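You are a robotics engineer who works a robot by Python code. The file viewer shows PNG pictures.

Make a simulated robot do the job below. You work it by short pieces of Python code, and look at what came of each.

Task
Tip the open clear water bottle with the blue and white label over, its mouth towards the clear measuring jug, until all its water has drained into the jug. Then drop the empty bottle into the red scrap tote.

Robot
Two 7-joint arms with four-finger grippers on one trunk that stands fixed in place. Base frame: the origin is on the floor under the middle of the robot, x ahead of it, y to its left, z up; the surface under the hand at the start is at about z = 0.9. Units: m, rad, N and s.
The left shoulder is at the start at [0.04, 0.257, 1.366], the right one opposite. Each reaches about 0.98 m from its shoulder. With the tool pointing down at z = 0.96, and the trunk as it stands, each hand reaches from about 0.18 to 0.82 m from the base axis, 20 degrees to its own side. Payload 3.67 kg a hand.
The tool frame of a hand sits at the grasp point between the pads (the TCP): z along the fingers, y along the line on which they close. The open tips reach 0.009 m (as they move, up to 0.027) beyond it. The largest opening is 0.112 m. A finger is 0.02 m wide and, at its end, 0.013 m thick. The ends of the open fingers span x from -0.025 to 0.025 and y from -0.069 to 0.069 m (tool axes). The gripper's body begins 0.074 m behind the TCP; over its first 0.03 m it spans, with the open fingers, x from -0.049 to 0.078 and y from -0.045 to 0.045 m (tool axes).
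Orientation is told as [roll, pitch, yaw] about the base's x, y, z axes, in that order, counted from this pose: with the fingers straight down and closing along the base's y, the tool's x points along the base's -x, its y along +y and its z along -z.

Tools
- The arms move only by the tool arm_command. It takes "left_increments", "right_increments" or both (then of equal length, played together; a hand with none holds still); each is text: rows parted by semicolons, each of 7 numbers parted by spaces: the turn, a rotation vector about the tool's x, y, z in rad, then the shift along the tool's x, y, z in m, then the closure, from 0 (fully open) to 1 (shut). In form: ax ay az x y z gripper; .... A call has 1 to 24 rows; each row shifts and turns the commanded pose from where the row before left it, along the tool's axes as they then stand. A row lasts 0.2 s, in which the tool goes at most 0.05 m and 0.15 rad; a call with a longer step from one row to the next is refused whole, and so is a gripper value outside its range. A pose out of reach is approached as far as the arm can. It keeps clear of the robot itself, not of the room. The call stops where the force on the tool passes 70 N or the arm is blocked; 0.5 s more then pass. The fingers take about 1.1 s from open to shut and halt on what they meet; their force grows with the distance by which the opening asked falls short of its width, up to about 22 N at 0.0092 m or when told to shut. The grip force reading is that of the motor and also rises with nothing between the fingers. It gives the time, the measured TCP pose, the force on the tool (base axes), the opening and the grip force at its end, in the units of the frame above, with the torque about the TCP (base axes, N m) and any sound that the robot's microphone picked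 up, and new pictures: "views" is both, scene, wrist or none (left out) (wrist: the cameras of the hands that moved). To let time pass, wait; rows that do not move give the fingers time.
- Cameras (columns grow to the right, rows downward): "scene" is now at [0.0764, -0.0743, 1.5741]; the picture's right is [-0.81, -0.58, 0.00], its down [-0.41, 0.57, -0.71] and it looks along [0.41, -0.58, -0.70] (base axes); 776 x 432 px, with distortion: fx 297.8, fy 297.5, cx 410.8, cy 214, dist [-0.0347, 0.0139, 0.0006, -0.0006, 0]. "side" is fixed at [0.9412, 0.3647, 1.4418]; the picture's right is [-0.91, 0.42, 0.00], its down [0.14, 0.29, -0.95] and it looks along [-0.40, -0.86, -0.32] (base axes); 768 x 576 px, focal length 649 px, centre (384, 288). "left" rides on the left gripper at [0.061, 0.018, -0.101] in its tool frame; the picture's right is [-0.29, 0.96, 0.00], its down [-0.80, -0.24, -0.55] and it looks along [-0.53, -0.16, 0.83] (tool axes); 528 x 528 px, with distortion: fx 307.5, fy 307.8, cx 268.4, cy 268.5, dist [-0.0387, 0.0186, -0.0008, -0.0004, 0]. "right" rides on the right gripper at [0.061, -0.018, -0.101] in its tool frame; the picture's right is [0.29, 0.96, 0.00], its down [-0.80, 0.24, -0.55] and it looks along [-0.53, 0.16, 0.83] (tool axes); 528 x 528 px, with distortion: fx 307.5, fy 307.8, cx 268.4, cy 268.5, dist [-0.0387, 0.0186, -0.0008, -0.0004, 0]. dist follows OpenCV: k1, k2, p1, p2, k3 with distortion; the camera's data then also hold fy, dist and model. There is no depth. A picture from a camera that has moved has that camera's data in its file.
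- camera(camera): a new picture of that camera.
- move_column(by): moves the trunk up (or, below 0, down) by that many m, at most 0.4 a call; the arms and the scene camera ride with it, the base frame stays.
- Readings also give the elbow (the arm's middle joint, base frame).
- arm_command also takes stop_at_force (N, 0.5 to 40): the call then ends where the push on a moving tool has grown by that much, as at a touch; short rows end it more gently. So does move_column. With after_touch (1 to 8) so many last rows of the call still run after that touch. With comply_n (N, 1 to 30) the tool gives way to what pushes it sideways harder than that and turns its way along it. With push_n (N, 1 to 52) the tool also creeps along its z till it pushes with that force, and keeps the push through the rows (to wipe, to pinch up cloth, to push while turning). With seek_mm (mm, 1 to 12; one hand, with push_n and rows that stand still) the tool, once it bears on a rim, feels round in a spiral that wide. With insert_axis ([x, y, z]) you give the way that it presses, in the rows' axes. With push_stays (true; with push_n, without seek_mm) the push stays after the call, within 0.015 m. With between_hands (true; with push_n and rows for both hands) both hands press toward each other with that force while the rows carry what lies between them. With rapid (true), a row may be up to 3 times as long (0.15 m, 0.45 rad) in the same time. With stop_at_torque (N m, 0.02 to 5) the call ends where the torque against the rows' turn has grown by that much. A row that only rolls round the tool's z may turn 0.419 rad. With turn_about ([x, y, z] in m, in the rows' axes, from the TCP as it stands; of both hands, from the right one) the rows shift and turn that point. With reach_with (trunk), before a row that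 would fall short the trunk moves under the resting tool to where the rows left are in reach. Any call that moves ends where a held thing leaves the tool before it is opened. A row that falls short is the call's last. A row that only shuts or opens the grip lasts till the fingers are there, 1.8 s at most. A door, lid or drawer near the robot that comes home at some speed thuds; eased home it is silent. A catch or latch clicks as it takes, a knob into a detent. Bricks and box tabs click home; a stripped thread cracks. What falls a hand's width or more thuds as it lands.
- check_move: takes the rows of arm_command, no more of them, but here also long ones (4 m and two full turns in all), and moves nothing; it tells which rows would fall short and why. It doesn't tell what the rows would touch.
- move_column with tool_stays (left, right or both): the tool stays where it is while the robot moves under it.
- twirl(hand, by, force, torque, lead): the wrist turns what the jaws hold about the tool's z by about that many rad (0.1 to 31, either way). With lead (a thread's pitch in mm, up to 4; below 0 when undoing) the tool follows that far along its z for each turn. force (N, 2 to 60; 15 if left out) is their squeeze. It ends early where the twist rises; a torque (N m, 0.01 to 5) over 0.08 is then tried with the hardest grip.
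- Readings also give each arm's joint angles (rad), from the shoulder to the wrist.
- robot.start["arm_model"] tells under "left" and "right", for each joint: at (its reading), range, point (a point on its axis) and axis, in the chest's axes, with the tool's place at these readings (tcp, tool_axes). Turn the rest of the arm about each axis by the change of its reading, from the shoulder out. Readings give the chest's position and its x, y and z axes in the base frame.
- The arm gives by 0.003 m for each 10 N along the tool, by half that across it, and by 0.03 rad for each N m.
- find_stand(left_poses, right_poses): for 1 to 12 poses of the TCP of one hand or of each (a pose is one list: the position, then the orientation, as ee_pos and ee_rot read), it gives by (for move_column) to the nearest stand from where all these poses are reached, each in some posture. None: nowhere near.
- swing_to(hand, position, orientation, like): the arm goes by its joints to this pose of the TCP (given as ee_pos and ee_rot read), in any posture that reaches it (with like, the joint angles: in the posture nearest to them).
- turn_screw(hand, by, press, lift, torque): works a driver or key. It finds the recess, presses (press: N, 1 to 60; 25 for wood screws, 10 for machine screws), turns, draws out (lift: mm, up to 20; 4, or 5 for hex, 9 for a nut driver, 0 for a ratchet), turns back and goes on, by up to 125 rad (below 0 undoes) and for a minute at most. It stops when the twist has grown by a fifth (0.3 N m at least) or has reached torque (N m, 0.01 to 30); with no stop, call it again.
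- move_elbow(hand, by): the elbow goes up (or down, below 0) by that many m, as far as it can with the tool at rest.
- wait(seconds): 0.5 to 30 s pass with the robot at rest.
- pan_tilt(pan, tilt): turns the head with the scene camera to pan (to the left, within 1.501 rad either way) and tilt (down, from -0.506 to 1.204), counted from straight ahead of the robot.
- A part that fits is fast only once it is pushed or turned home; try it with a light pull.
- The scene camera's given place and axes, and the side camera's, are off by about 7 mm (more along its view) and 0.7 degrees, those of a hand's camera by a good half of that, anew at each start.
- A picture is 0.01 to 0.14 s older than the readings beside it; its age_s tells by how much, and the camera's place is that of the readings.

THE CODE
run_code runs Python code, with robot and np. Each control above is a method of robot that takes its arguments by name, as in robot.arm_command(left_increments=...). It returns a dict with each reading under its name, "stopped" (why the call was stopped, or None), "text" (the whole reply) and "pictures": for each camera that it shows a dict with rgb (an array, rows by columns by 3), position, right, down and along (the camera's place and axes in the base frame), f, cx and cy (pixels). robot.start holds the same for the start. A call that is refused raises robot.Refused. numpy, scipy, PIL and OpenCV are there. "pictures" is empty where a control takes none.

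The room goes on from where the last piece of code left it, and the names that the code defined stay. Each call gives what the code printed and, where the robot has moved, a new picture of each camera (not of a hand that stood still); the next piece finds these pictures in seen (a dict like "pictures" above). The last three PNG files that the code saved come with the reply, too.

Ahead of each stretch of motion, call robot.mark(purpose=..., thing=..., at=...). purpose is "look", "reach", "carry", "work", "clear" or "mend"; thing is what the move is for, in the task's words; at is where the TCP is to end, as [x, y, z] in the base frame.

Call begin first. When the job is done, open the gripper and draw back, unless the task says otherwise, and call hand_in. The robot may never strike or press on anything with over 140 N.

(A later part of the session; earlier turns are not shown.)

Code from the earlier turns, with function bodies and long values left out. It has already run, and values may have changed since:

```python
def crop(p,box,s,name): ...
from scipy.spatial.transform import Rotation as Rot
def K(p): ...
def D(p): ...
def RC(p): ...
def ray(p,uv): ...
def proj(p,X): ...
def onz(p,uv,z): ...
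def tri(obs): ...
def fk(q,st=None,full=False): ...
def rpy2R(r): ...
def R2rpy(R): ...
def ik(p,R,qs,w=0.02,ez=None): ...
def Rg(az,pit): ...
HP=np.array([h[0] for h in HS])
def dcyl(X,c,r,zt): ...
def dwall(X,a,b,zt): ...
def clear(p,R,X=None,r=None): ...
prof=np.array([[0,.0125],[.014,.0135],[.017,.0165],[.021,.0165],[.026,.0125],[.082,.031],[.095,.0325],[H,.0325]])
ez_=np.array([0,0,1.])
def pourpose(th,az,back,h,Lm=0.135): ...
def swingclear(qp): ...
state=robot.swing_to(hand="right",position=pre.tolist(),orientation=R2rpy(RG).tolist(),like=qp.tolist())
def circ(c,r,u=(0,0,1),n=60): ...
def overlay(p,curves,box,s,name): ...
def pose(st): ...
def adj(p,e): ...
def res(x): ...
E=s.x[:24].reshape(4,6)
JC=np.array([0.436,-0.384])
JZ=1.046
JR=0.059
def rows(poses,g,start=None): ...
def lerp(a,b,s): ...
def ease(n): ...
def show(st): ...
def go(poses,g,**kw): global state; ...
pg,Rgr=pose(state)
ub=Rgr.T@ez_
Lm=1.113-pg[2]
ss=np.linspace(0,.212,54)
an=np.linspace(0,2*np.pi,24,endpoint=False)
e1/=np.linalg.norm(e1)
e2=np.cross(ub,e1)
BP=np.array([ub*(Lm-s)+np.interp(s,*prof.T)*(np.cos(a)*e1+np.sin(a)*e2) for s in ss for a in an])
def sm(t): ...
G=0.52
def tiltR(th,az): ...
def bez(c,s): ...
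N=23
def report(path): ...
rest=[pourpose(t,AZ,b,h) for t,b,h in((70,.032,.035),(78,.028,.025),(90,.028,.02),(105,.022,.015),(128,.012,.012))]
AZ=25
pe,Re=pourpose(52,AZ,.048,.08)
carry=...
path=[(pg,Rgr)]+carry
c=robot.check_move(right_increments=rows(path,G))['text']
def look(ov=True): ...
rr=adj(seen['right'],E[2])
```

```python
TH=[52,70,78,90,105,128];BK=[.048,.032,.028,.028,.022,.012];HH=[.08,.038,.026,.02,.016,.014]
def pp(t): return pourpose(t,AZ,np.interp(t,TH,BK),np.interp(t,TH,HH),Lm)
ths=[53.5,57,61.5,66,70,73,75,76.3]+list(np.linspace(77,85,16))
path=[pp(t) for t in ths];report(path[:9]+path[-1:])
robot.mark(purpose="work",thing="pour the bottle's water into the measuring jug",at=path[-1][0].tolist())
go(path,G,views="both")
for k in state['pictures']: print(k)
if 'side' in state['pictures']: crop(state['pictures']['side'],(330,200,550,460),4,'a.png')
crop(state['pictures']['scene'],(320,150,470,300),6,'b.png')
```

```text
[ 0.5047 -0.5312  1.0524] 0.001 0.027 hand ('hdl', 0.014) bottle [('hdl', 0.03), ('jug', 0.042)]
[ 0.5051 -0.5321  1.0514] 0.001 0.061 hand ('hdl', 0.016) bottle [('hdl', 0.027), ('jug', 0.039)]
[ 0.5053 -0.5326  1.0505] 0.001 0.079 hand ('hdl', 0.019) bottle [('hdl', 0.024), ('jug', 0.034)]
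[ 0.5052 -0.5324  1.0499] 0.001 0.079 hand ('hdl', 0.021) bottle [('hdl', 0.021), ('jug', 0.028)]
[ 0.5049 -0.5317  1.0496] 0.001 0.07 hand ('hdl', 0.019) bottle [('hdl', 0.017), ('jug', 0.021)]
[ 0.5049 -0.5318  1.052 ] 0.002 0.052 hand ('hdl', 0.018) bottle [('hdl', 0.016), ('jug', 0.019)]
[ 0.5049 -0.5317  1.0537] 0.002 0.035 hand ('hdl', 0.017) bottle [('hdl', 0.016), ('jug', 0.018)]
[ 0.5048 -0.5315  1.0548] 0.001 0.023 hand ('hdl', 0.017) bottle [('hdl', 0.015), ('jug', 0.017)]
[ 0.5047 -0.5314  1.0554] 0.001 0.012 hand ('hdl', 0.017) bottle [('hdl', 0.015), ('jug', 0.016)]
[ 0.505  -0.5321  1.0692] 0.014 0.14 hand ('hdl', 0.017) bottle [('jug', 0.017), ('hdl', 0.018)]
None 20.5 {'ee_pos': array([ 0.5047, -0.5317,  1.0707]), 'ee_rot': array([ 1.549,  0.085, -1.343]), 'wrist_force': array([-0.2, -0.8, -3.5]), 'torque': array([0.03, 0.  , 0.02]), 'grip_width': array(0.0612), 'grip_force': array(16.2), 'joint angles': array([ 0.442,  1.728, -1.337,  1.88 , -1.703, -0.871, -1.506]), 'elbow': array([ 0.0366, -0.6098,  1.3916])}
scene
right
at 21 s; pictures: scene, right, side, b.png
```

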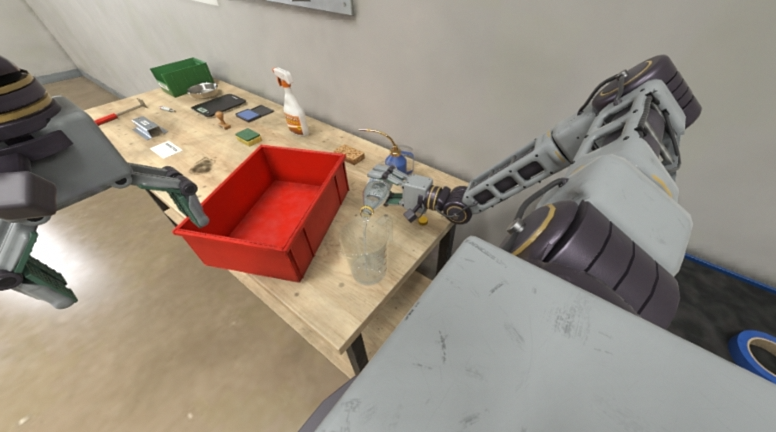

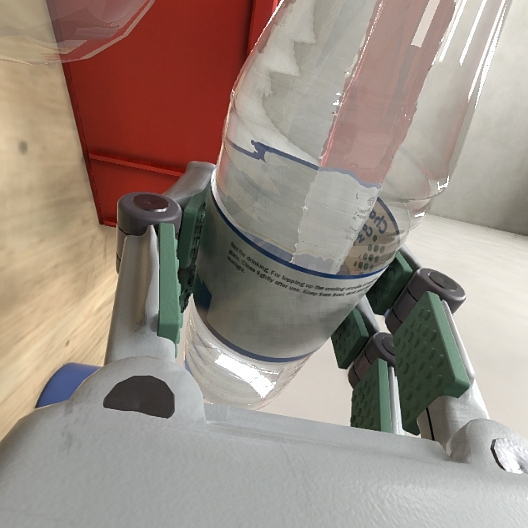

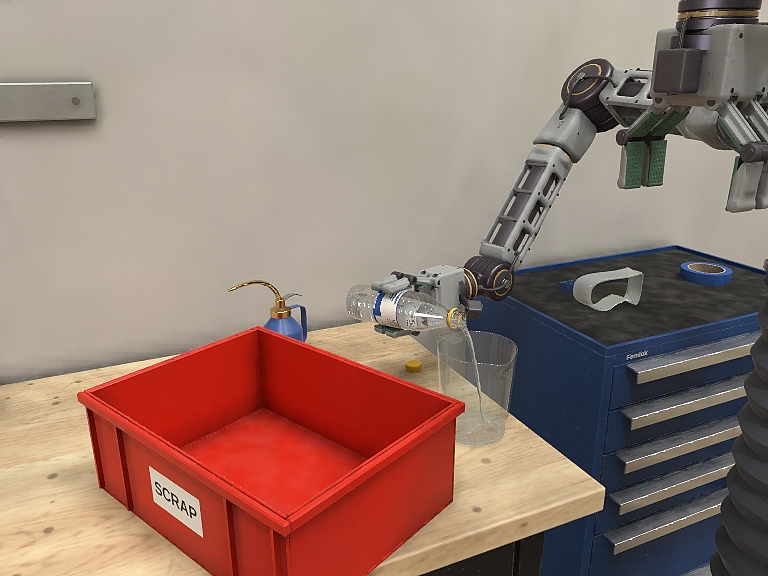

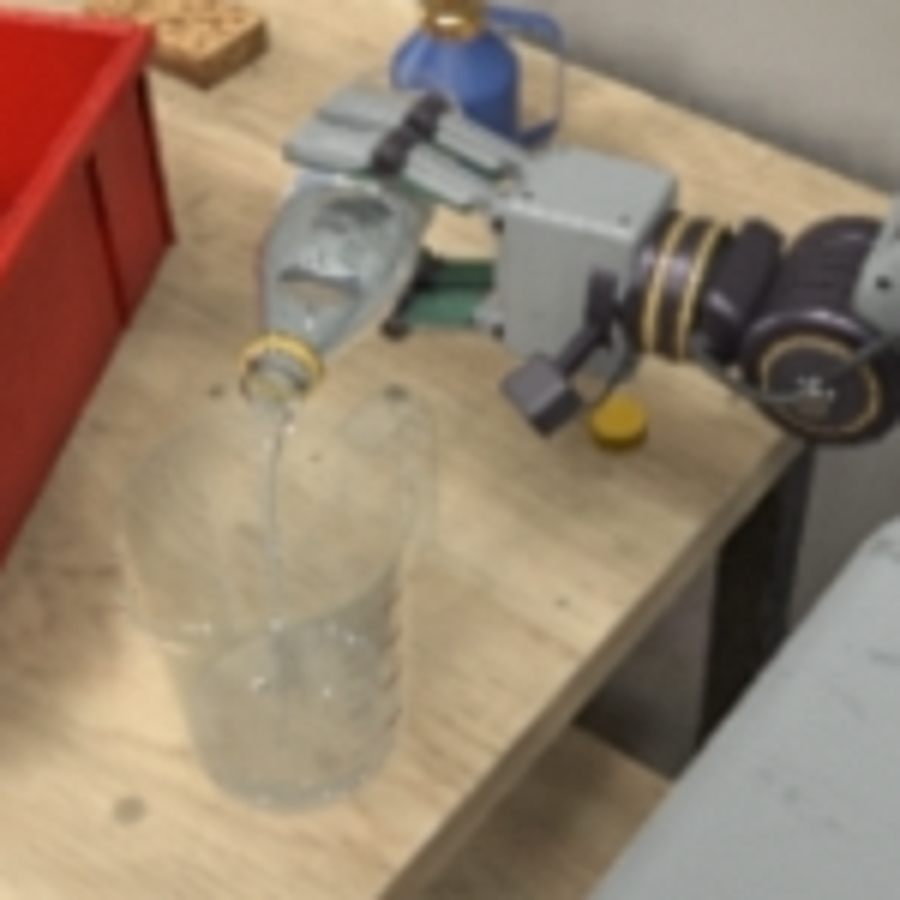

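```python
path=[pp(t) for t in np.linspace(85,98,25)[1:]]
robot.mark(purpose="work",thing="pour the bottle's water into the measuring jug",at=path[-1][0].tolist())
go(path,G)
```

```text
None 26.1 {'ee_pos': array([ 0.5014, -0.5274,  1.0931]), 'ee_rot': array([ 1.6  , -0.137, -1.342]), 'wrist_force': array([ 0.2,  0. , -2.2]), 'torque': array([-0.03, -0.03,  0.  ]), 'grip_width': array(0.0612), 'grip_force': array(16.), 'joint angles': array([ 0.449,  1.759, -1.333,  1.918, -1.693, -0.911, -1.733]), 'elbow': array([ 0.0293, -0.609 ,  1.399 ])}
at 26 s; pictures: scene, right, side
```

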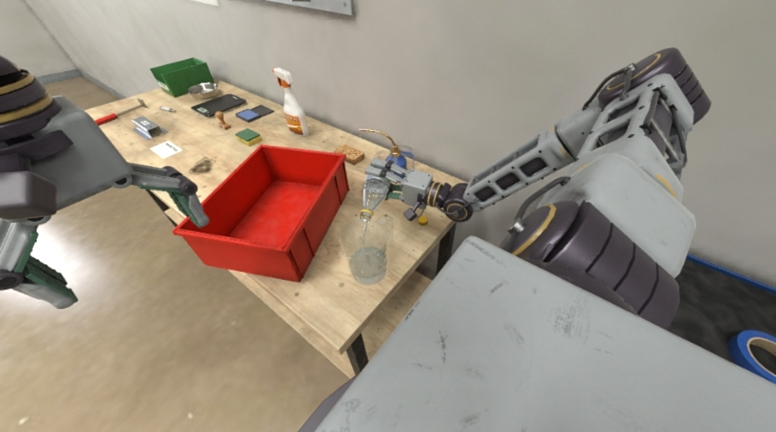

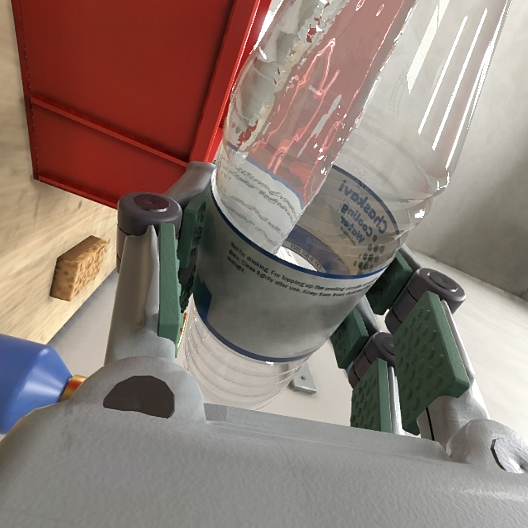

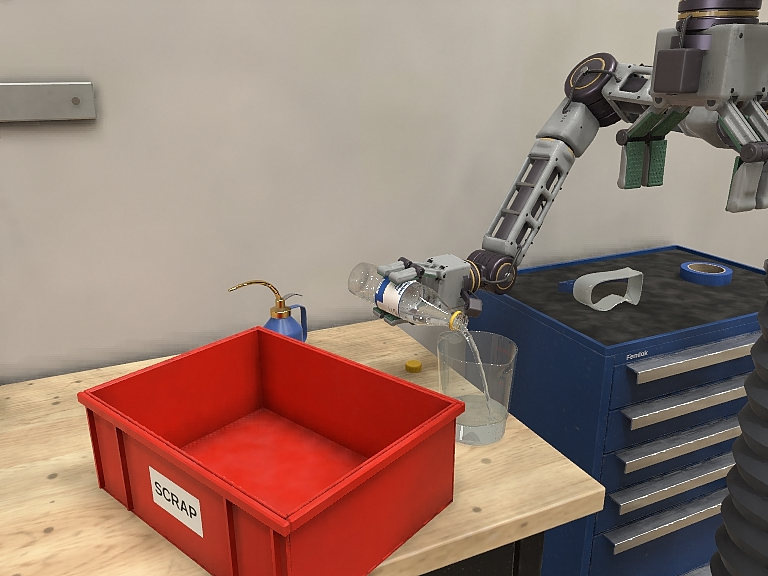

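```python
inc=np.r_[np.linspace(.55,.9,11),np.linspace(1.1,2.4,9),2.2,1.8,1.2,.6];ths=98+np.cumsum(inc)*30/inc.sum()
path=[pp(t) for t in ths]
robot.mark(purpose="work",thing="pour the bottle's water into the measuring jug",at=path[-1][0].tolist())
go(path,G)
state=robot.wait(seconds=2.0);show(state)
```

```text
None 31.5 {'ee_pos': array([ 0.4835, -0.4823,  1.153 ]), 'ee_rot': array([ 1.727, -0.649, -1.396]), 'wrist_force': array([ 0.2, -0.9,  0.5]), 'torque': array([-0.02, -0.01,  0.01]), 'grip_width': array(0.0612), 'grip_force': array(13.3), 'joint angles': array([ 0.532,  1.857, -1.379,  2.094, -1.672, -0.963, -2.307]), 'elbow': array([ 0.0102, -0.6044,  1.4308])}
None 33.6 {'ee_pos': array([ 0.4836, -0.4826,  1.1528]), 'ee_rot': array([ 1.726, -0.648, -1.398]), 'wrist_force': array([0. , 0.2, 0.5]), 'mean force': array([-0.06,  0.16, -0.1 ]), 'torque': array([ 0.02,  0.03, -0.02]), 'grip_width': array(0.0612), 'grip_force': array(12.8), 'joint angles': array([ 0.532,  1.857, -1.379,  2.093, -1.674, -0.965, -2.307]), 'elbow': array([ 0.0102, -0.6044,  1.4308])}
at 34 s; pictures: scene, right, side
```

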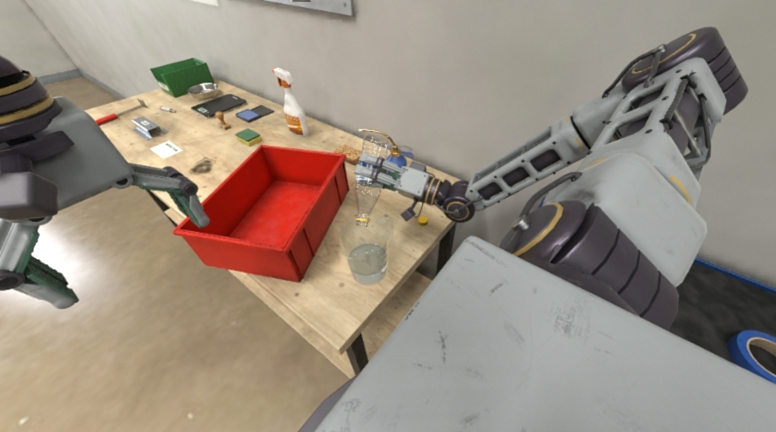

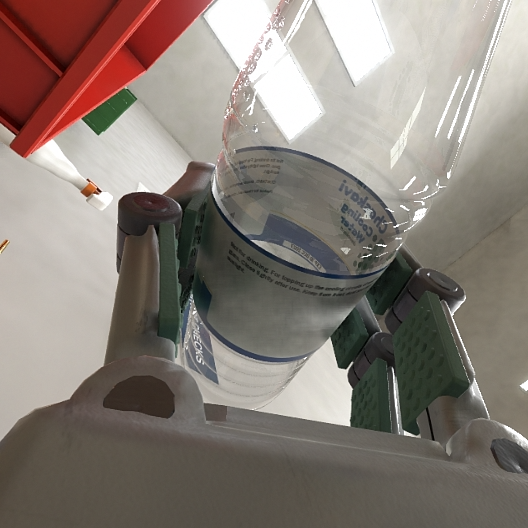

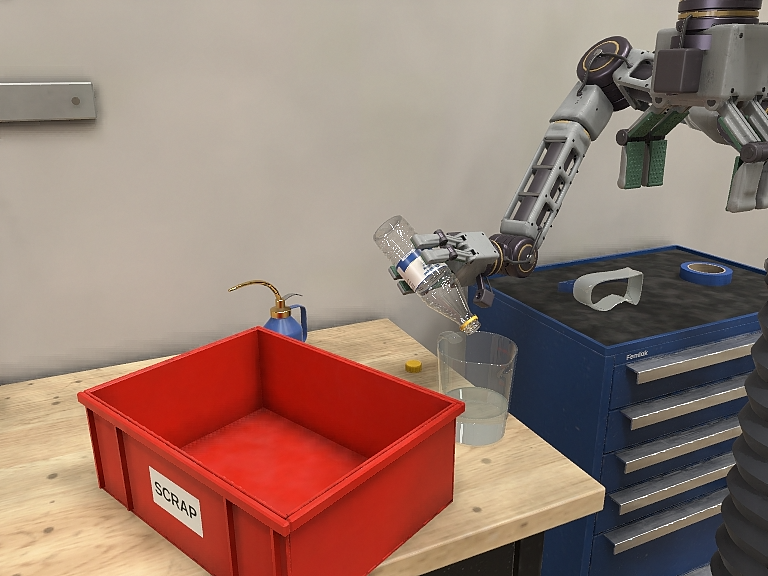

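```python
crop(seen['side'],(360,200,540,460),4.5,'a.png');crop(seen['right'],(190,0,528,300),3,'b.png')
tote=np.array([[.544,-.244,1.045],[.7117,-.6035,1.045],[.9815,-.4819,1.045],[.8103,-.1201,1.045]])
dd=np.array([-np.sin(np.radians(AZ)),np.cos(np.radians(AZ)),0]);nn=np.array([dd[1],-dd[0],0])
ps,Rs=pose(state)
pt=np.r_[tote.mean(0)[:2],0.968]-dd*0.028
def dropR(th,pit): return Rot.from_rotvec(dd*np.radians(pit)).as_matrix()@tiltR(th,AZ)
N=20
drop=[(bez([ps,ps+[.03,-.03,.06],pt+[-.03,-.015,.27],pt+[0,0,.13],pt],sm(t)),dropR(128-40*sm(t/.4),65*sm((t-.2)/.65))) for t in np.arange(1,N+1)/N]
report(drop)
q=np.array(state['right_joint angles'])
for p,R in drop:
    q,e=ik(p,R,q,w=.05);print(np.round(q,2),round(e,3),fk(q,full=True)[2][3])
print(robot.check_move(right_increments=rows(drop,G))['text'])
```

```text
[ 0.4845 -0.4834  1.1545] 0.002 0.031 hand ('jug', 0.028) bottle [('jug', 0.019), ('hdl', 0.037)]
[ 0.4879 -0.4853  1.1593] 0.006 0.079 hand ('jug', 0.033) bottle [('jug', 0.032), ('hdl', 0.049)]
[ 0.495  -0.487   1.1665] 0.01 0.112 hand ('jug', 0.042) bottle [('jug', 0.052), ('hdl', 0.067)]
[ 0.5073 -0.487   1.175 ] 0.015 0.128 hand ('jug', 0.055) bottle [('jug', 0.076), ('hdl', 0.09)]
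[ 0.5259 -0.4843  1.1834] 0.021 0.13 hand ('jug', 0.071) bottle [('jug', 0.1), ('hdl', 0.112)]
[ 0.5506 -0.4781  1.1903] 0.026 0.124 hand ('hdl', 0.09) bottle [('jug', 0.118), ('tote', 0.134)]
[ 0.5805 -0.4688  1.1941] 0.032 0.113 hand ('tote', 0.108) bottle [('tote', 0.125), ('jug', 0.134)]
[ 0.6135 -0.457   1.1934] 0.035 0.107 hand ('tote', 0.096) bottle [('tote', 0.113), ('jug', 0.149)]
[ 0.6473 -0.4438  1.187 ] 0.037 0.118 hand ('tote', 0.086) bottle [('tote', 0.104), ('jug', 0.164)]
[ 0.6793 -0.4305  1.1745] 0.037 0.128 hand ('tote', 0.079) bottle [('tote', 0.098), ('jug', 0.179)]
[ 0.7075 -0.4183  1.1561] 0.036 0.131 hand ('tote', 0.075) bottle [('tote', 0.094), ('jug', 0.192)]
[ 0.7305 -0.408   1.1326] 0.034 0.128 hand ('tote', 0.072) bottle [('tote', 0.092), ('table', 0.193)]
[ 0.7478 -0.4001  1.1055] 0.033 0.118 hand ('tote', 0.067) bottle [('tote', 0.089), ('table', 0.166)]
[ 0.7597 -0.3945  1.0767] 0.032 0.103 hand ('tote', 0.062) bottle [('tote', 0.083), ('table', 0.137)]
[ 0.7671 -0.391   1.0482] 0.03 0.081 hand ('tote', 0.059) bottle [('tote', 0.08), ('table', 0.109)]
[ 0.7711 -0.389   1.022 ] 0.027 0.053 hand ('tote', 0.06) bottle [('tote', 0.08), ('table', 0.083)]
[ 0.7729 -0.3882  0.9997] 0.022 0.019 hand ('tote', 0.052) bottle [('table', 0.061), ('tote', 0.08)]
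[ 0.7736 -0.3878  0.9826] 0.017 0.0 hand ('table', 0.043) bottle [('table', 0.044), ('tote', 0.08)]
[ 0.7737 -0.3878  0.9718] 0.011 0.0 hand ('table', 0.032) bottle [('table', 0.033), ('tote', 0.08)]
[ 0.7737 -0.3878  0.968 ] 0.004 0.0 hand ('table', 0.029) bottle [('table', 0.029), ('tote', 0.08)]
[ 0.53  1.85 -1.37  2.08 -1.68 -0.96 -2.27] 0.0 [ 0.0129 -0.6033  1.4263]
[ 0.54  1.86 -1.36  2.09 -1.66 -0.93 -2.19] 0.0 [ 0.0106 -0.6024  1.4302]
[ 0.55  1.87 -1.34  2.1  -1.63 -0.88 -2.08] 0.0 [ 0.0082 -0.6014  1.4341]
[ 0.56  1.87 -1.31  2.1  -1.59 -0.81 -1.97] 0.0 [ 0.0073 -0.6011  1.4355]
[ 0.58  1.87 -1.26  2.1  -1.54 -0.71 -1.87] 0.0 [ 0.0083 -0.6015  1.434 ]
[ 0.61  1.84 -1.19  2.09 -1.46 -0.55 -1.82] 0.0 [ 0.0125 -0.6029  1.4282]
[ 0.63  1.79 -1.09  2.07 -1.29 -0.35 -1.9 ] 0.002 [ 0.024  -0.6057  1.4151]
[ 0.37  1.73 -0.75  2.02 -0.83 -0.2  -2.32] 0.009 [ 0.0503 -0.6069  1.4071]
[-0.37  1.95 -0.09  1.95 -0.66 -0.24 -2.26] 0.003 [ 0.1157 -0.5842  1.4742]
[-0.57  2.17  0.04  1.86 -0.54 -0.21 -2.19] 0.001 [ 0.175  -0.5458  1.518 ]
[-0.69  2.36  0.09  1.75 -0.45 -0.13 -2.13] 0.001 [ 0.2257 -0.5017  1.5406]
[-0.8   2.52  0.1   1.63 -0.39 -0.03 -2.08] 0.001 [ 0.2676 -0.4597  1.5451]
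[-0.91  2.57  0.17  1.5  -0.82  0.12 -1.63] 0.015 [ 0.2943 -0.4431  1.5262]
[-1.02  2.57  0.29  1.39 -0.99  0.27 -1.51] 0.002 [ 0.3126 -0.4399  1.4968]
[-1.14  2.57  0.4   1.28 -1.05  0.39 -1.5 ] 0.001 [ 0.3267 -0.4372  1.4667]
[-1.15  2.57  0.39  1.3  -1.11  0.37 -1.46] 0.184 [ 0.328  -0.4374  1.4626]
[-1.15  2.57  0.37  1.33 -1.15  0.33 -1.41] 0.339 [ 0.3277 -0.4381  1.4622]
[-1.15  2.57  0.34  1.36 -1.19  0.29 -1.36] 0.446 [ 0.3275 -0.4387  1.4618]
[-1.15  2.57  0.33  1.37 -1.22  0.26 -1.33] 0.515 [ 0.3273 -0.439   1.4615]
[-1.15  2.57  0.32  1.38 -1.23  0.25 -1.32] 0.539 [ 0.3272 -0.4392  1.4615]
every row is in reach
at 34 s; pictures: scene, side, a.png, b.png
```

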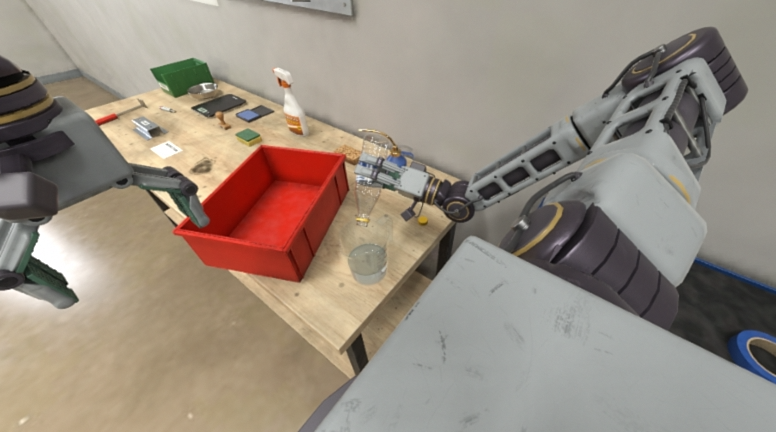

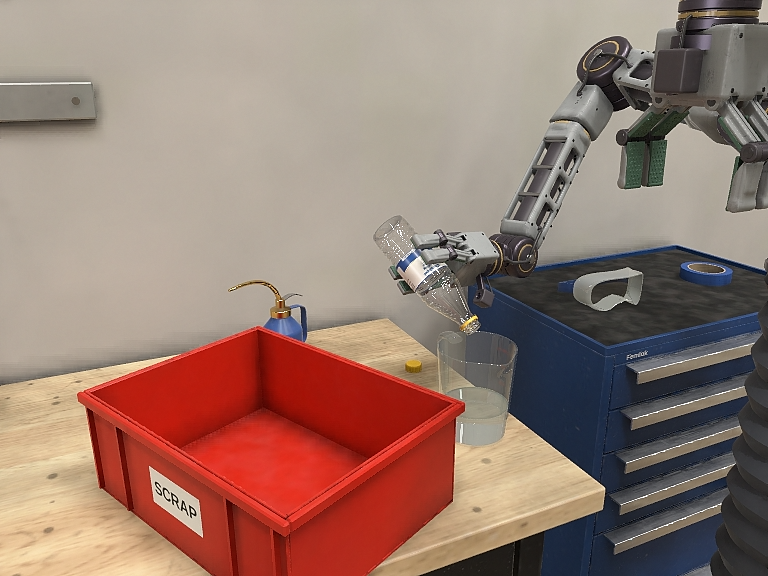

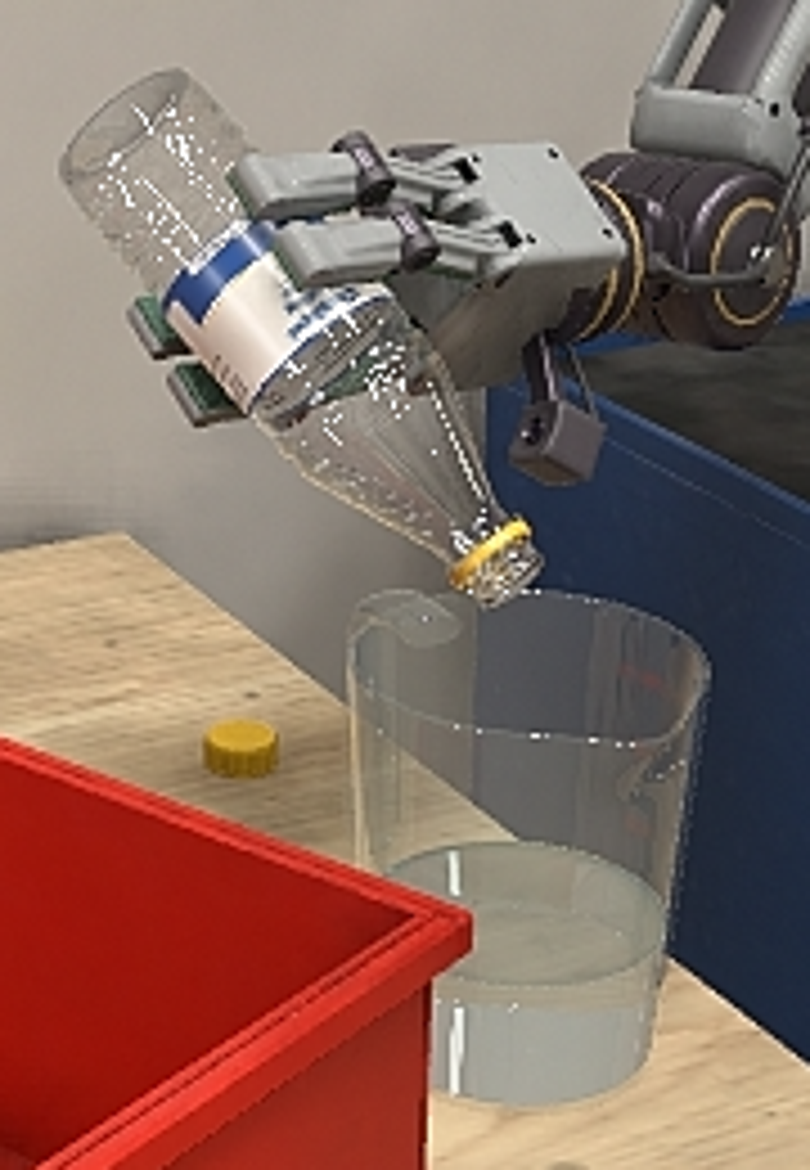

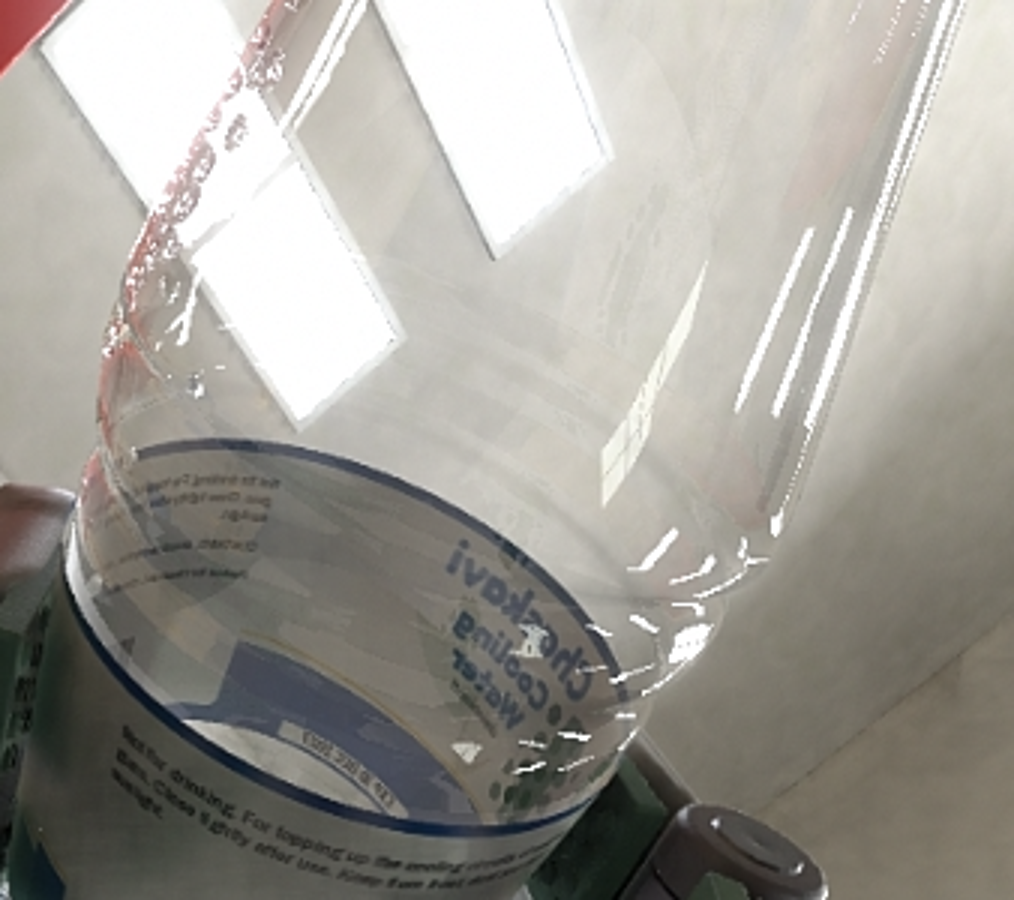

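```python
robot.mark(purpose="carry",thing="empty bottle, into the red scrap tote",at=pt.tolist())
go(drop,G);print(pt,R2rpy(drop[-1][1]))
```

```text
None 43.7 {'ee_pos': array([ 0.7763, -0.3883,  0.9701]), 'ee_rot': array([ 0.447, -0.177, -1.254]), 'wrist_force': array([-0.3, -0.2, -0.2]), 'torque': array([-0.02,  0.03, -0.03]), 'grip_width': array(0.0612), 'grip_force': array(13.1), 'joint angles': array([ 1.587,  0.731, -2.135,  1.14 , -1.593,  0.642, -1.398]), 'elbow': array([ 0.3208, -0.468 ,  1.3524])}
[ 0.7737 -0.3878  0.968 ] [ 0.4433 -0.1749 -1.2554]
at 44 s; pictures: scene, right, side
```

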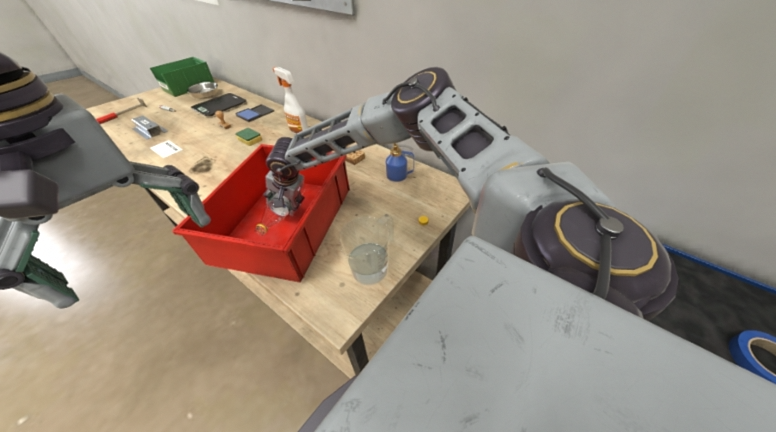

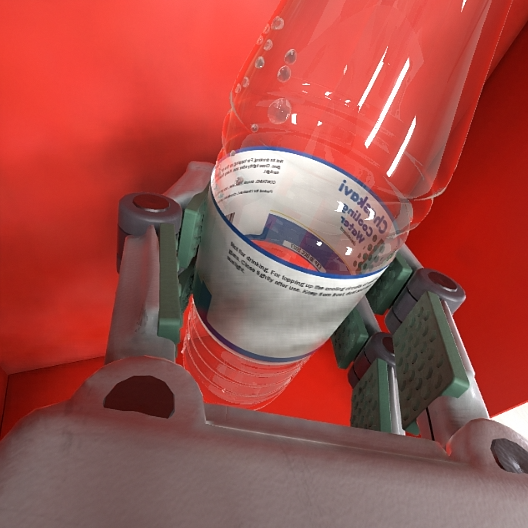

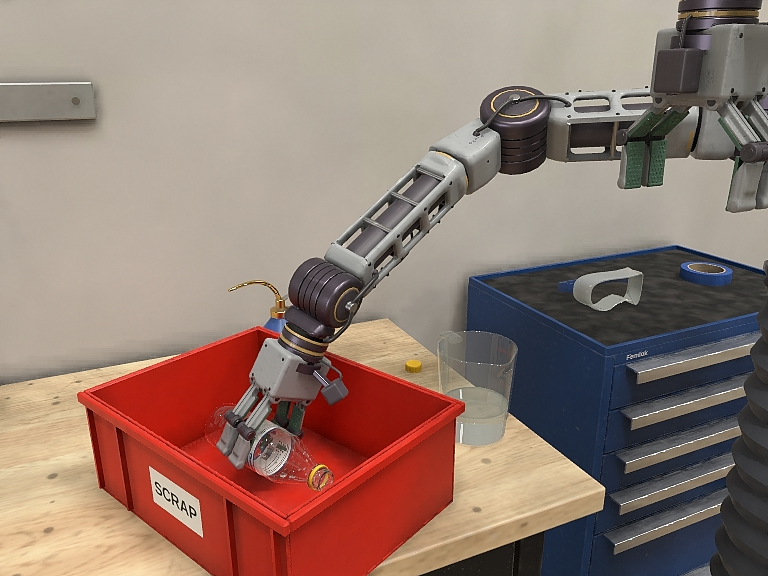

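```python
a=pose(state);up=a[0]+np.array([0,0,.19])-nn*0.05
path=[a]+[lerp(a,(up,a[1]),s) for s in ease(8)]
c=robot.check_move(right_increments=rows(path,0))['text'];print(c)
assert 'every row' in c
robot.mark(purpose="clear",thing="empty bottle in the red scrap tote",at=up.tolist())
go(path,0);print(state['text'][-300:])
```

```text
every row is in reach
None 46.3 {'ee_pos': array([ 0.7285, -0.4095,  1.1599]), 'ee_rot': array([ 0.45 , -0.174, -1.252]), 'wrist_force': array([ 0.1,  0.2, -0.3]), 'torque': array([ 0.01, -0.01,  0.02]), 'grip_width': array(0.1118), 'grip_force': array(0.1), 'joint angles': array([ 1.943,  0.991, -2.098,  1.482, -1.597,  0.955, -1.412]), 'elbow': array([ 0.2453, -0.5345,  1.4257])}
ight_elbow: [0.2453, -0.5345, 1.4257]
right joints allow a turn about the tool's z of: [4.363, -1.571]
trunk travel left (down, up): [-0.486, 0.028]
chest position: [0.0049, -0.0018, 1.3642]
chest axes: [[1.0, 0.0, -0.0049], [0.0, 1.0, 0.0018], [0.0049, -0.0018, 1.0]]
head pan, tilt: [-0.948, 0.778]
at 46 s; pictures: scene, right, side
```

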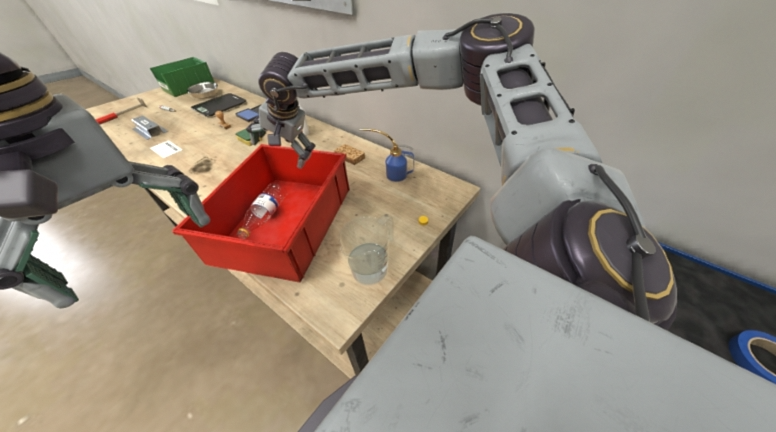

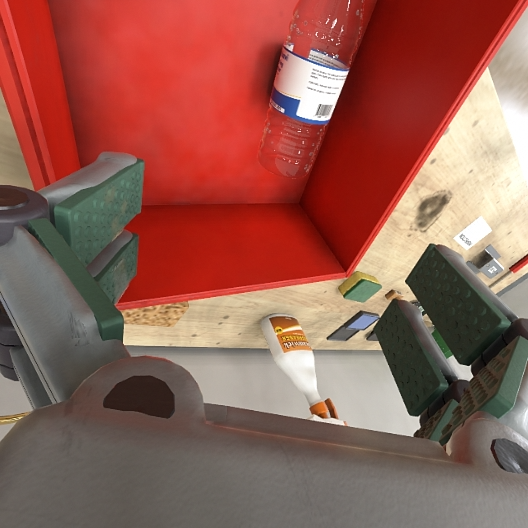

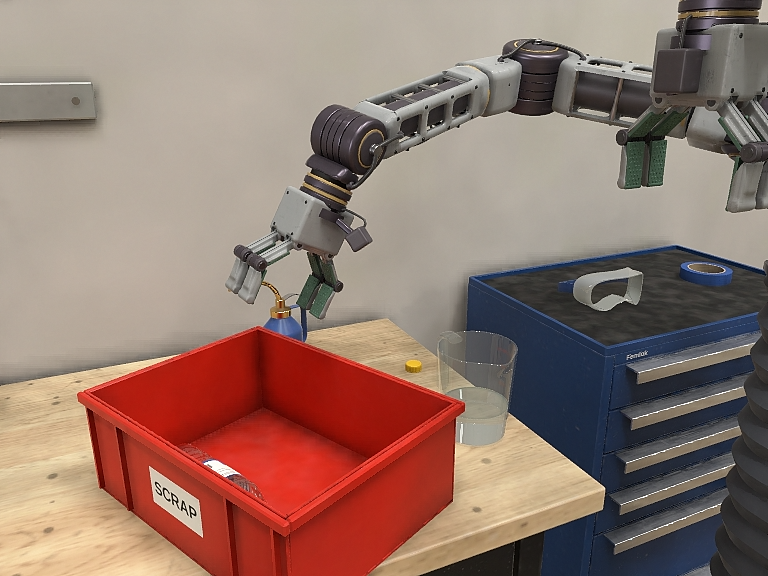

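Request:
hand_in()

```text
Handed in.
```

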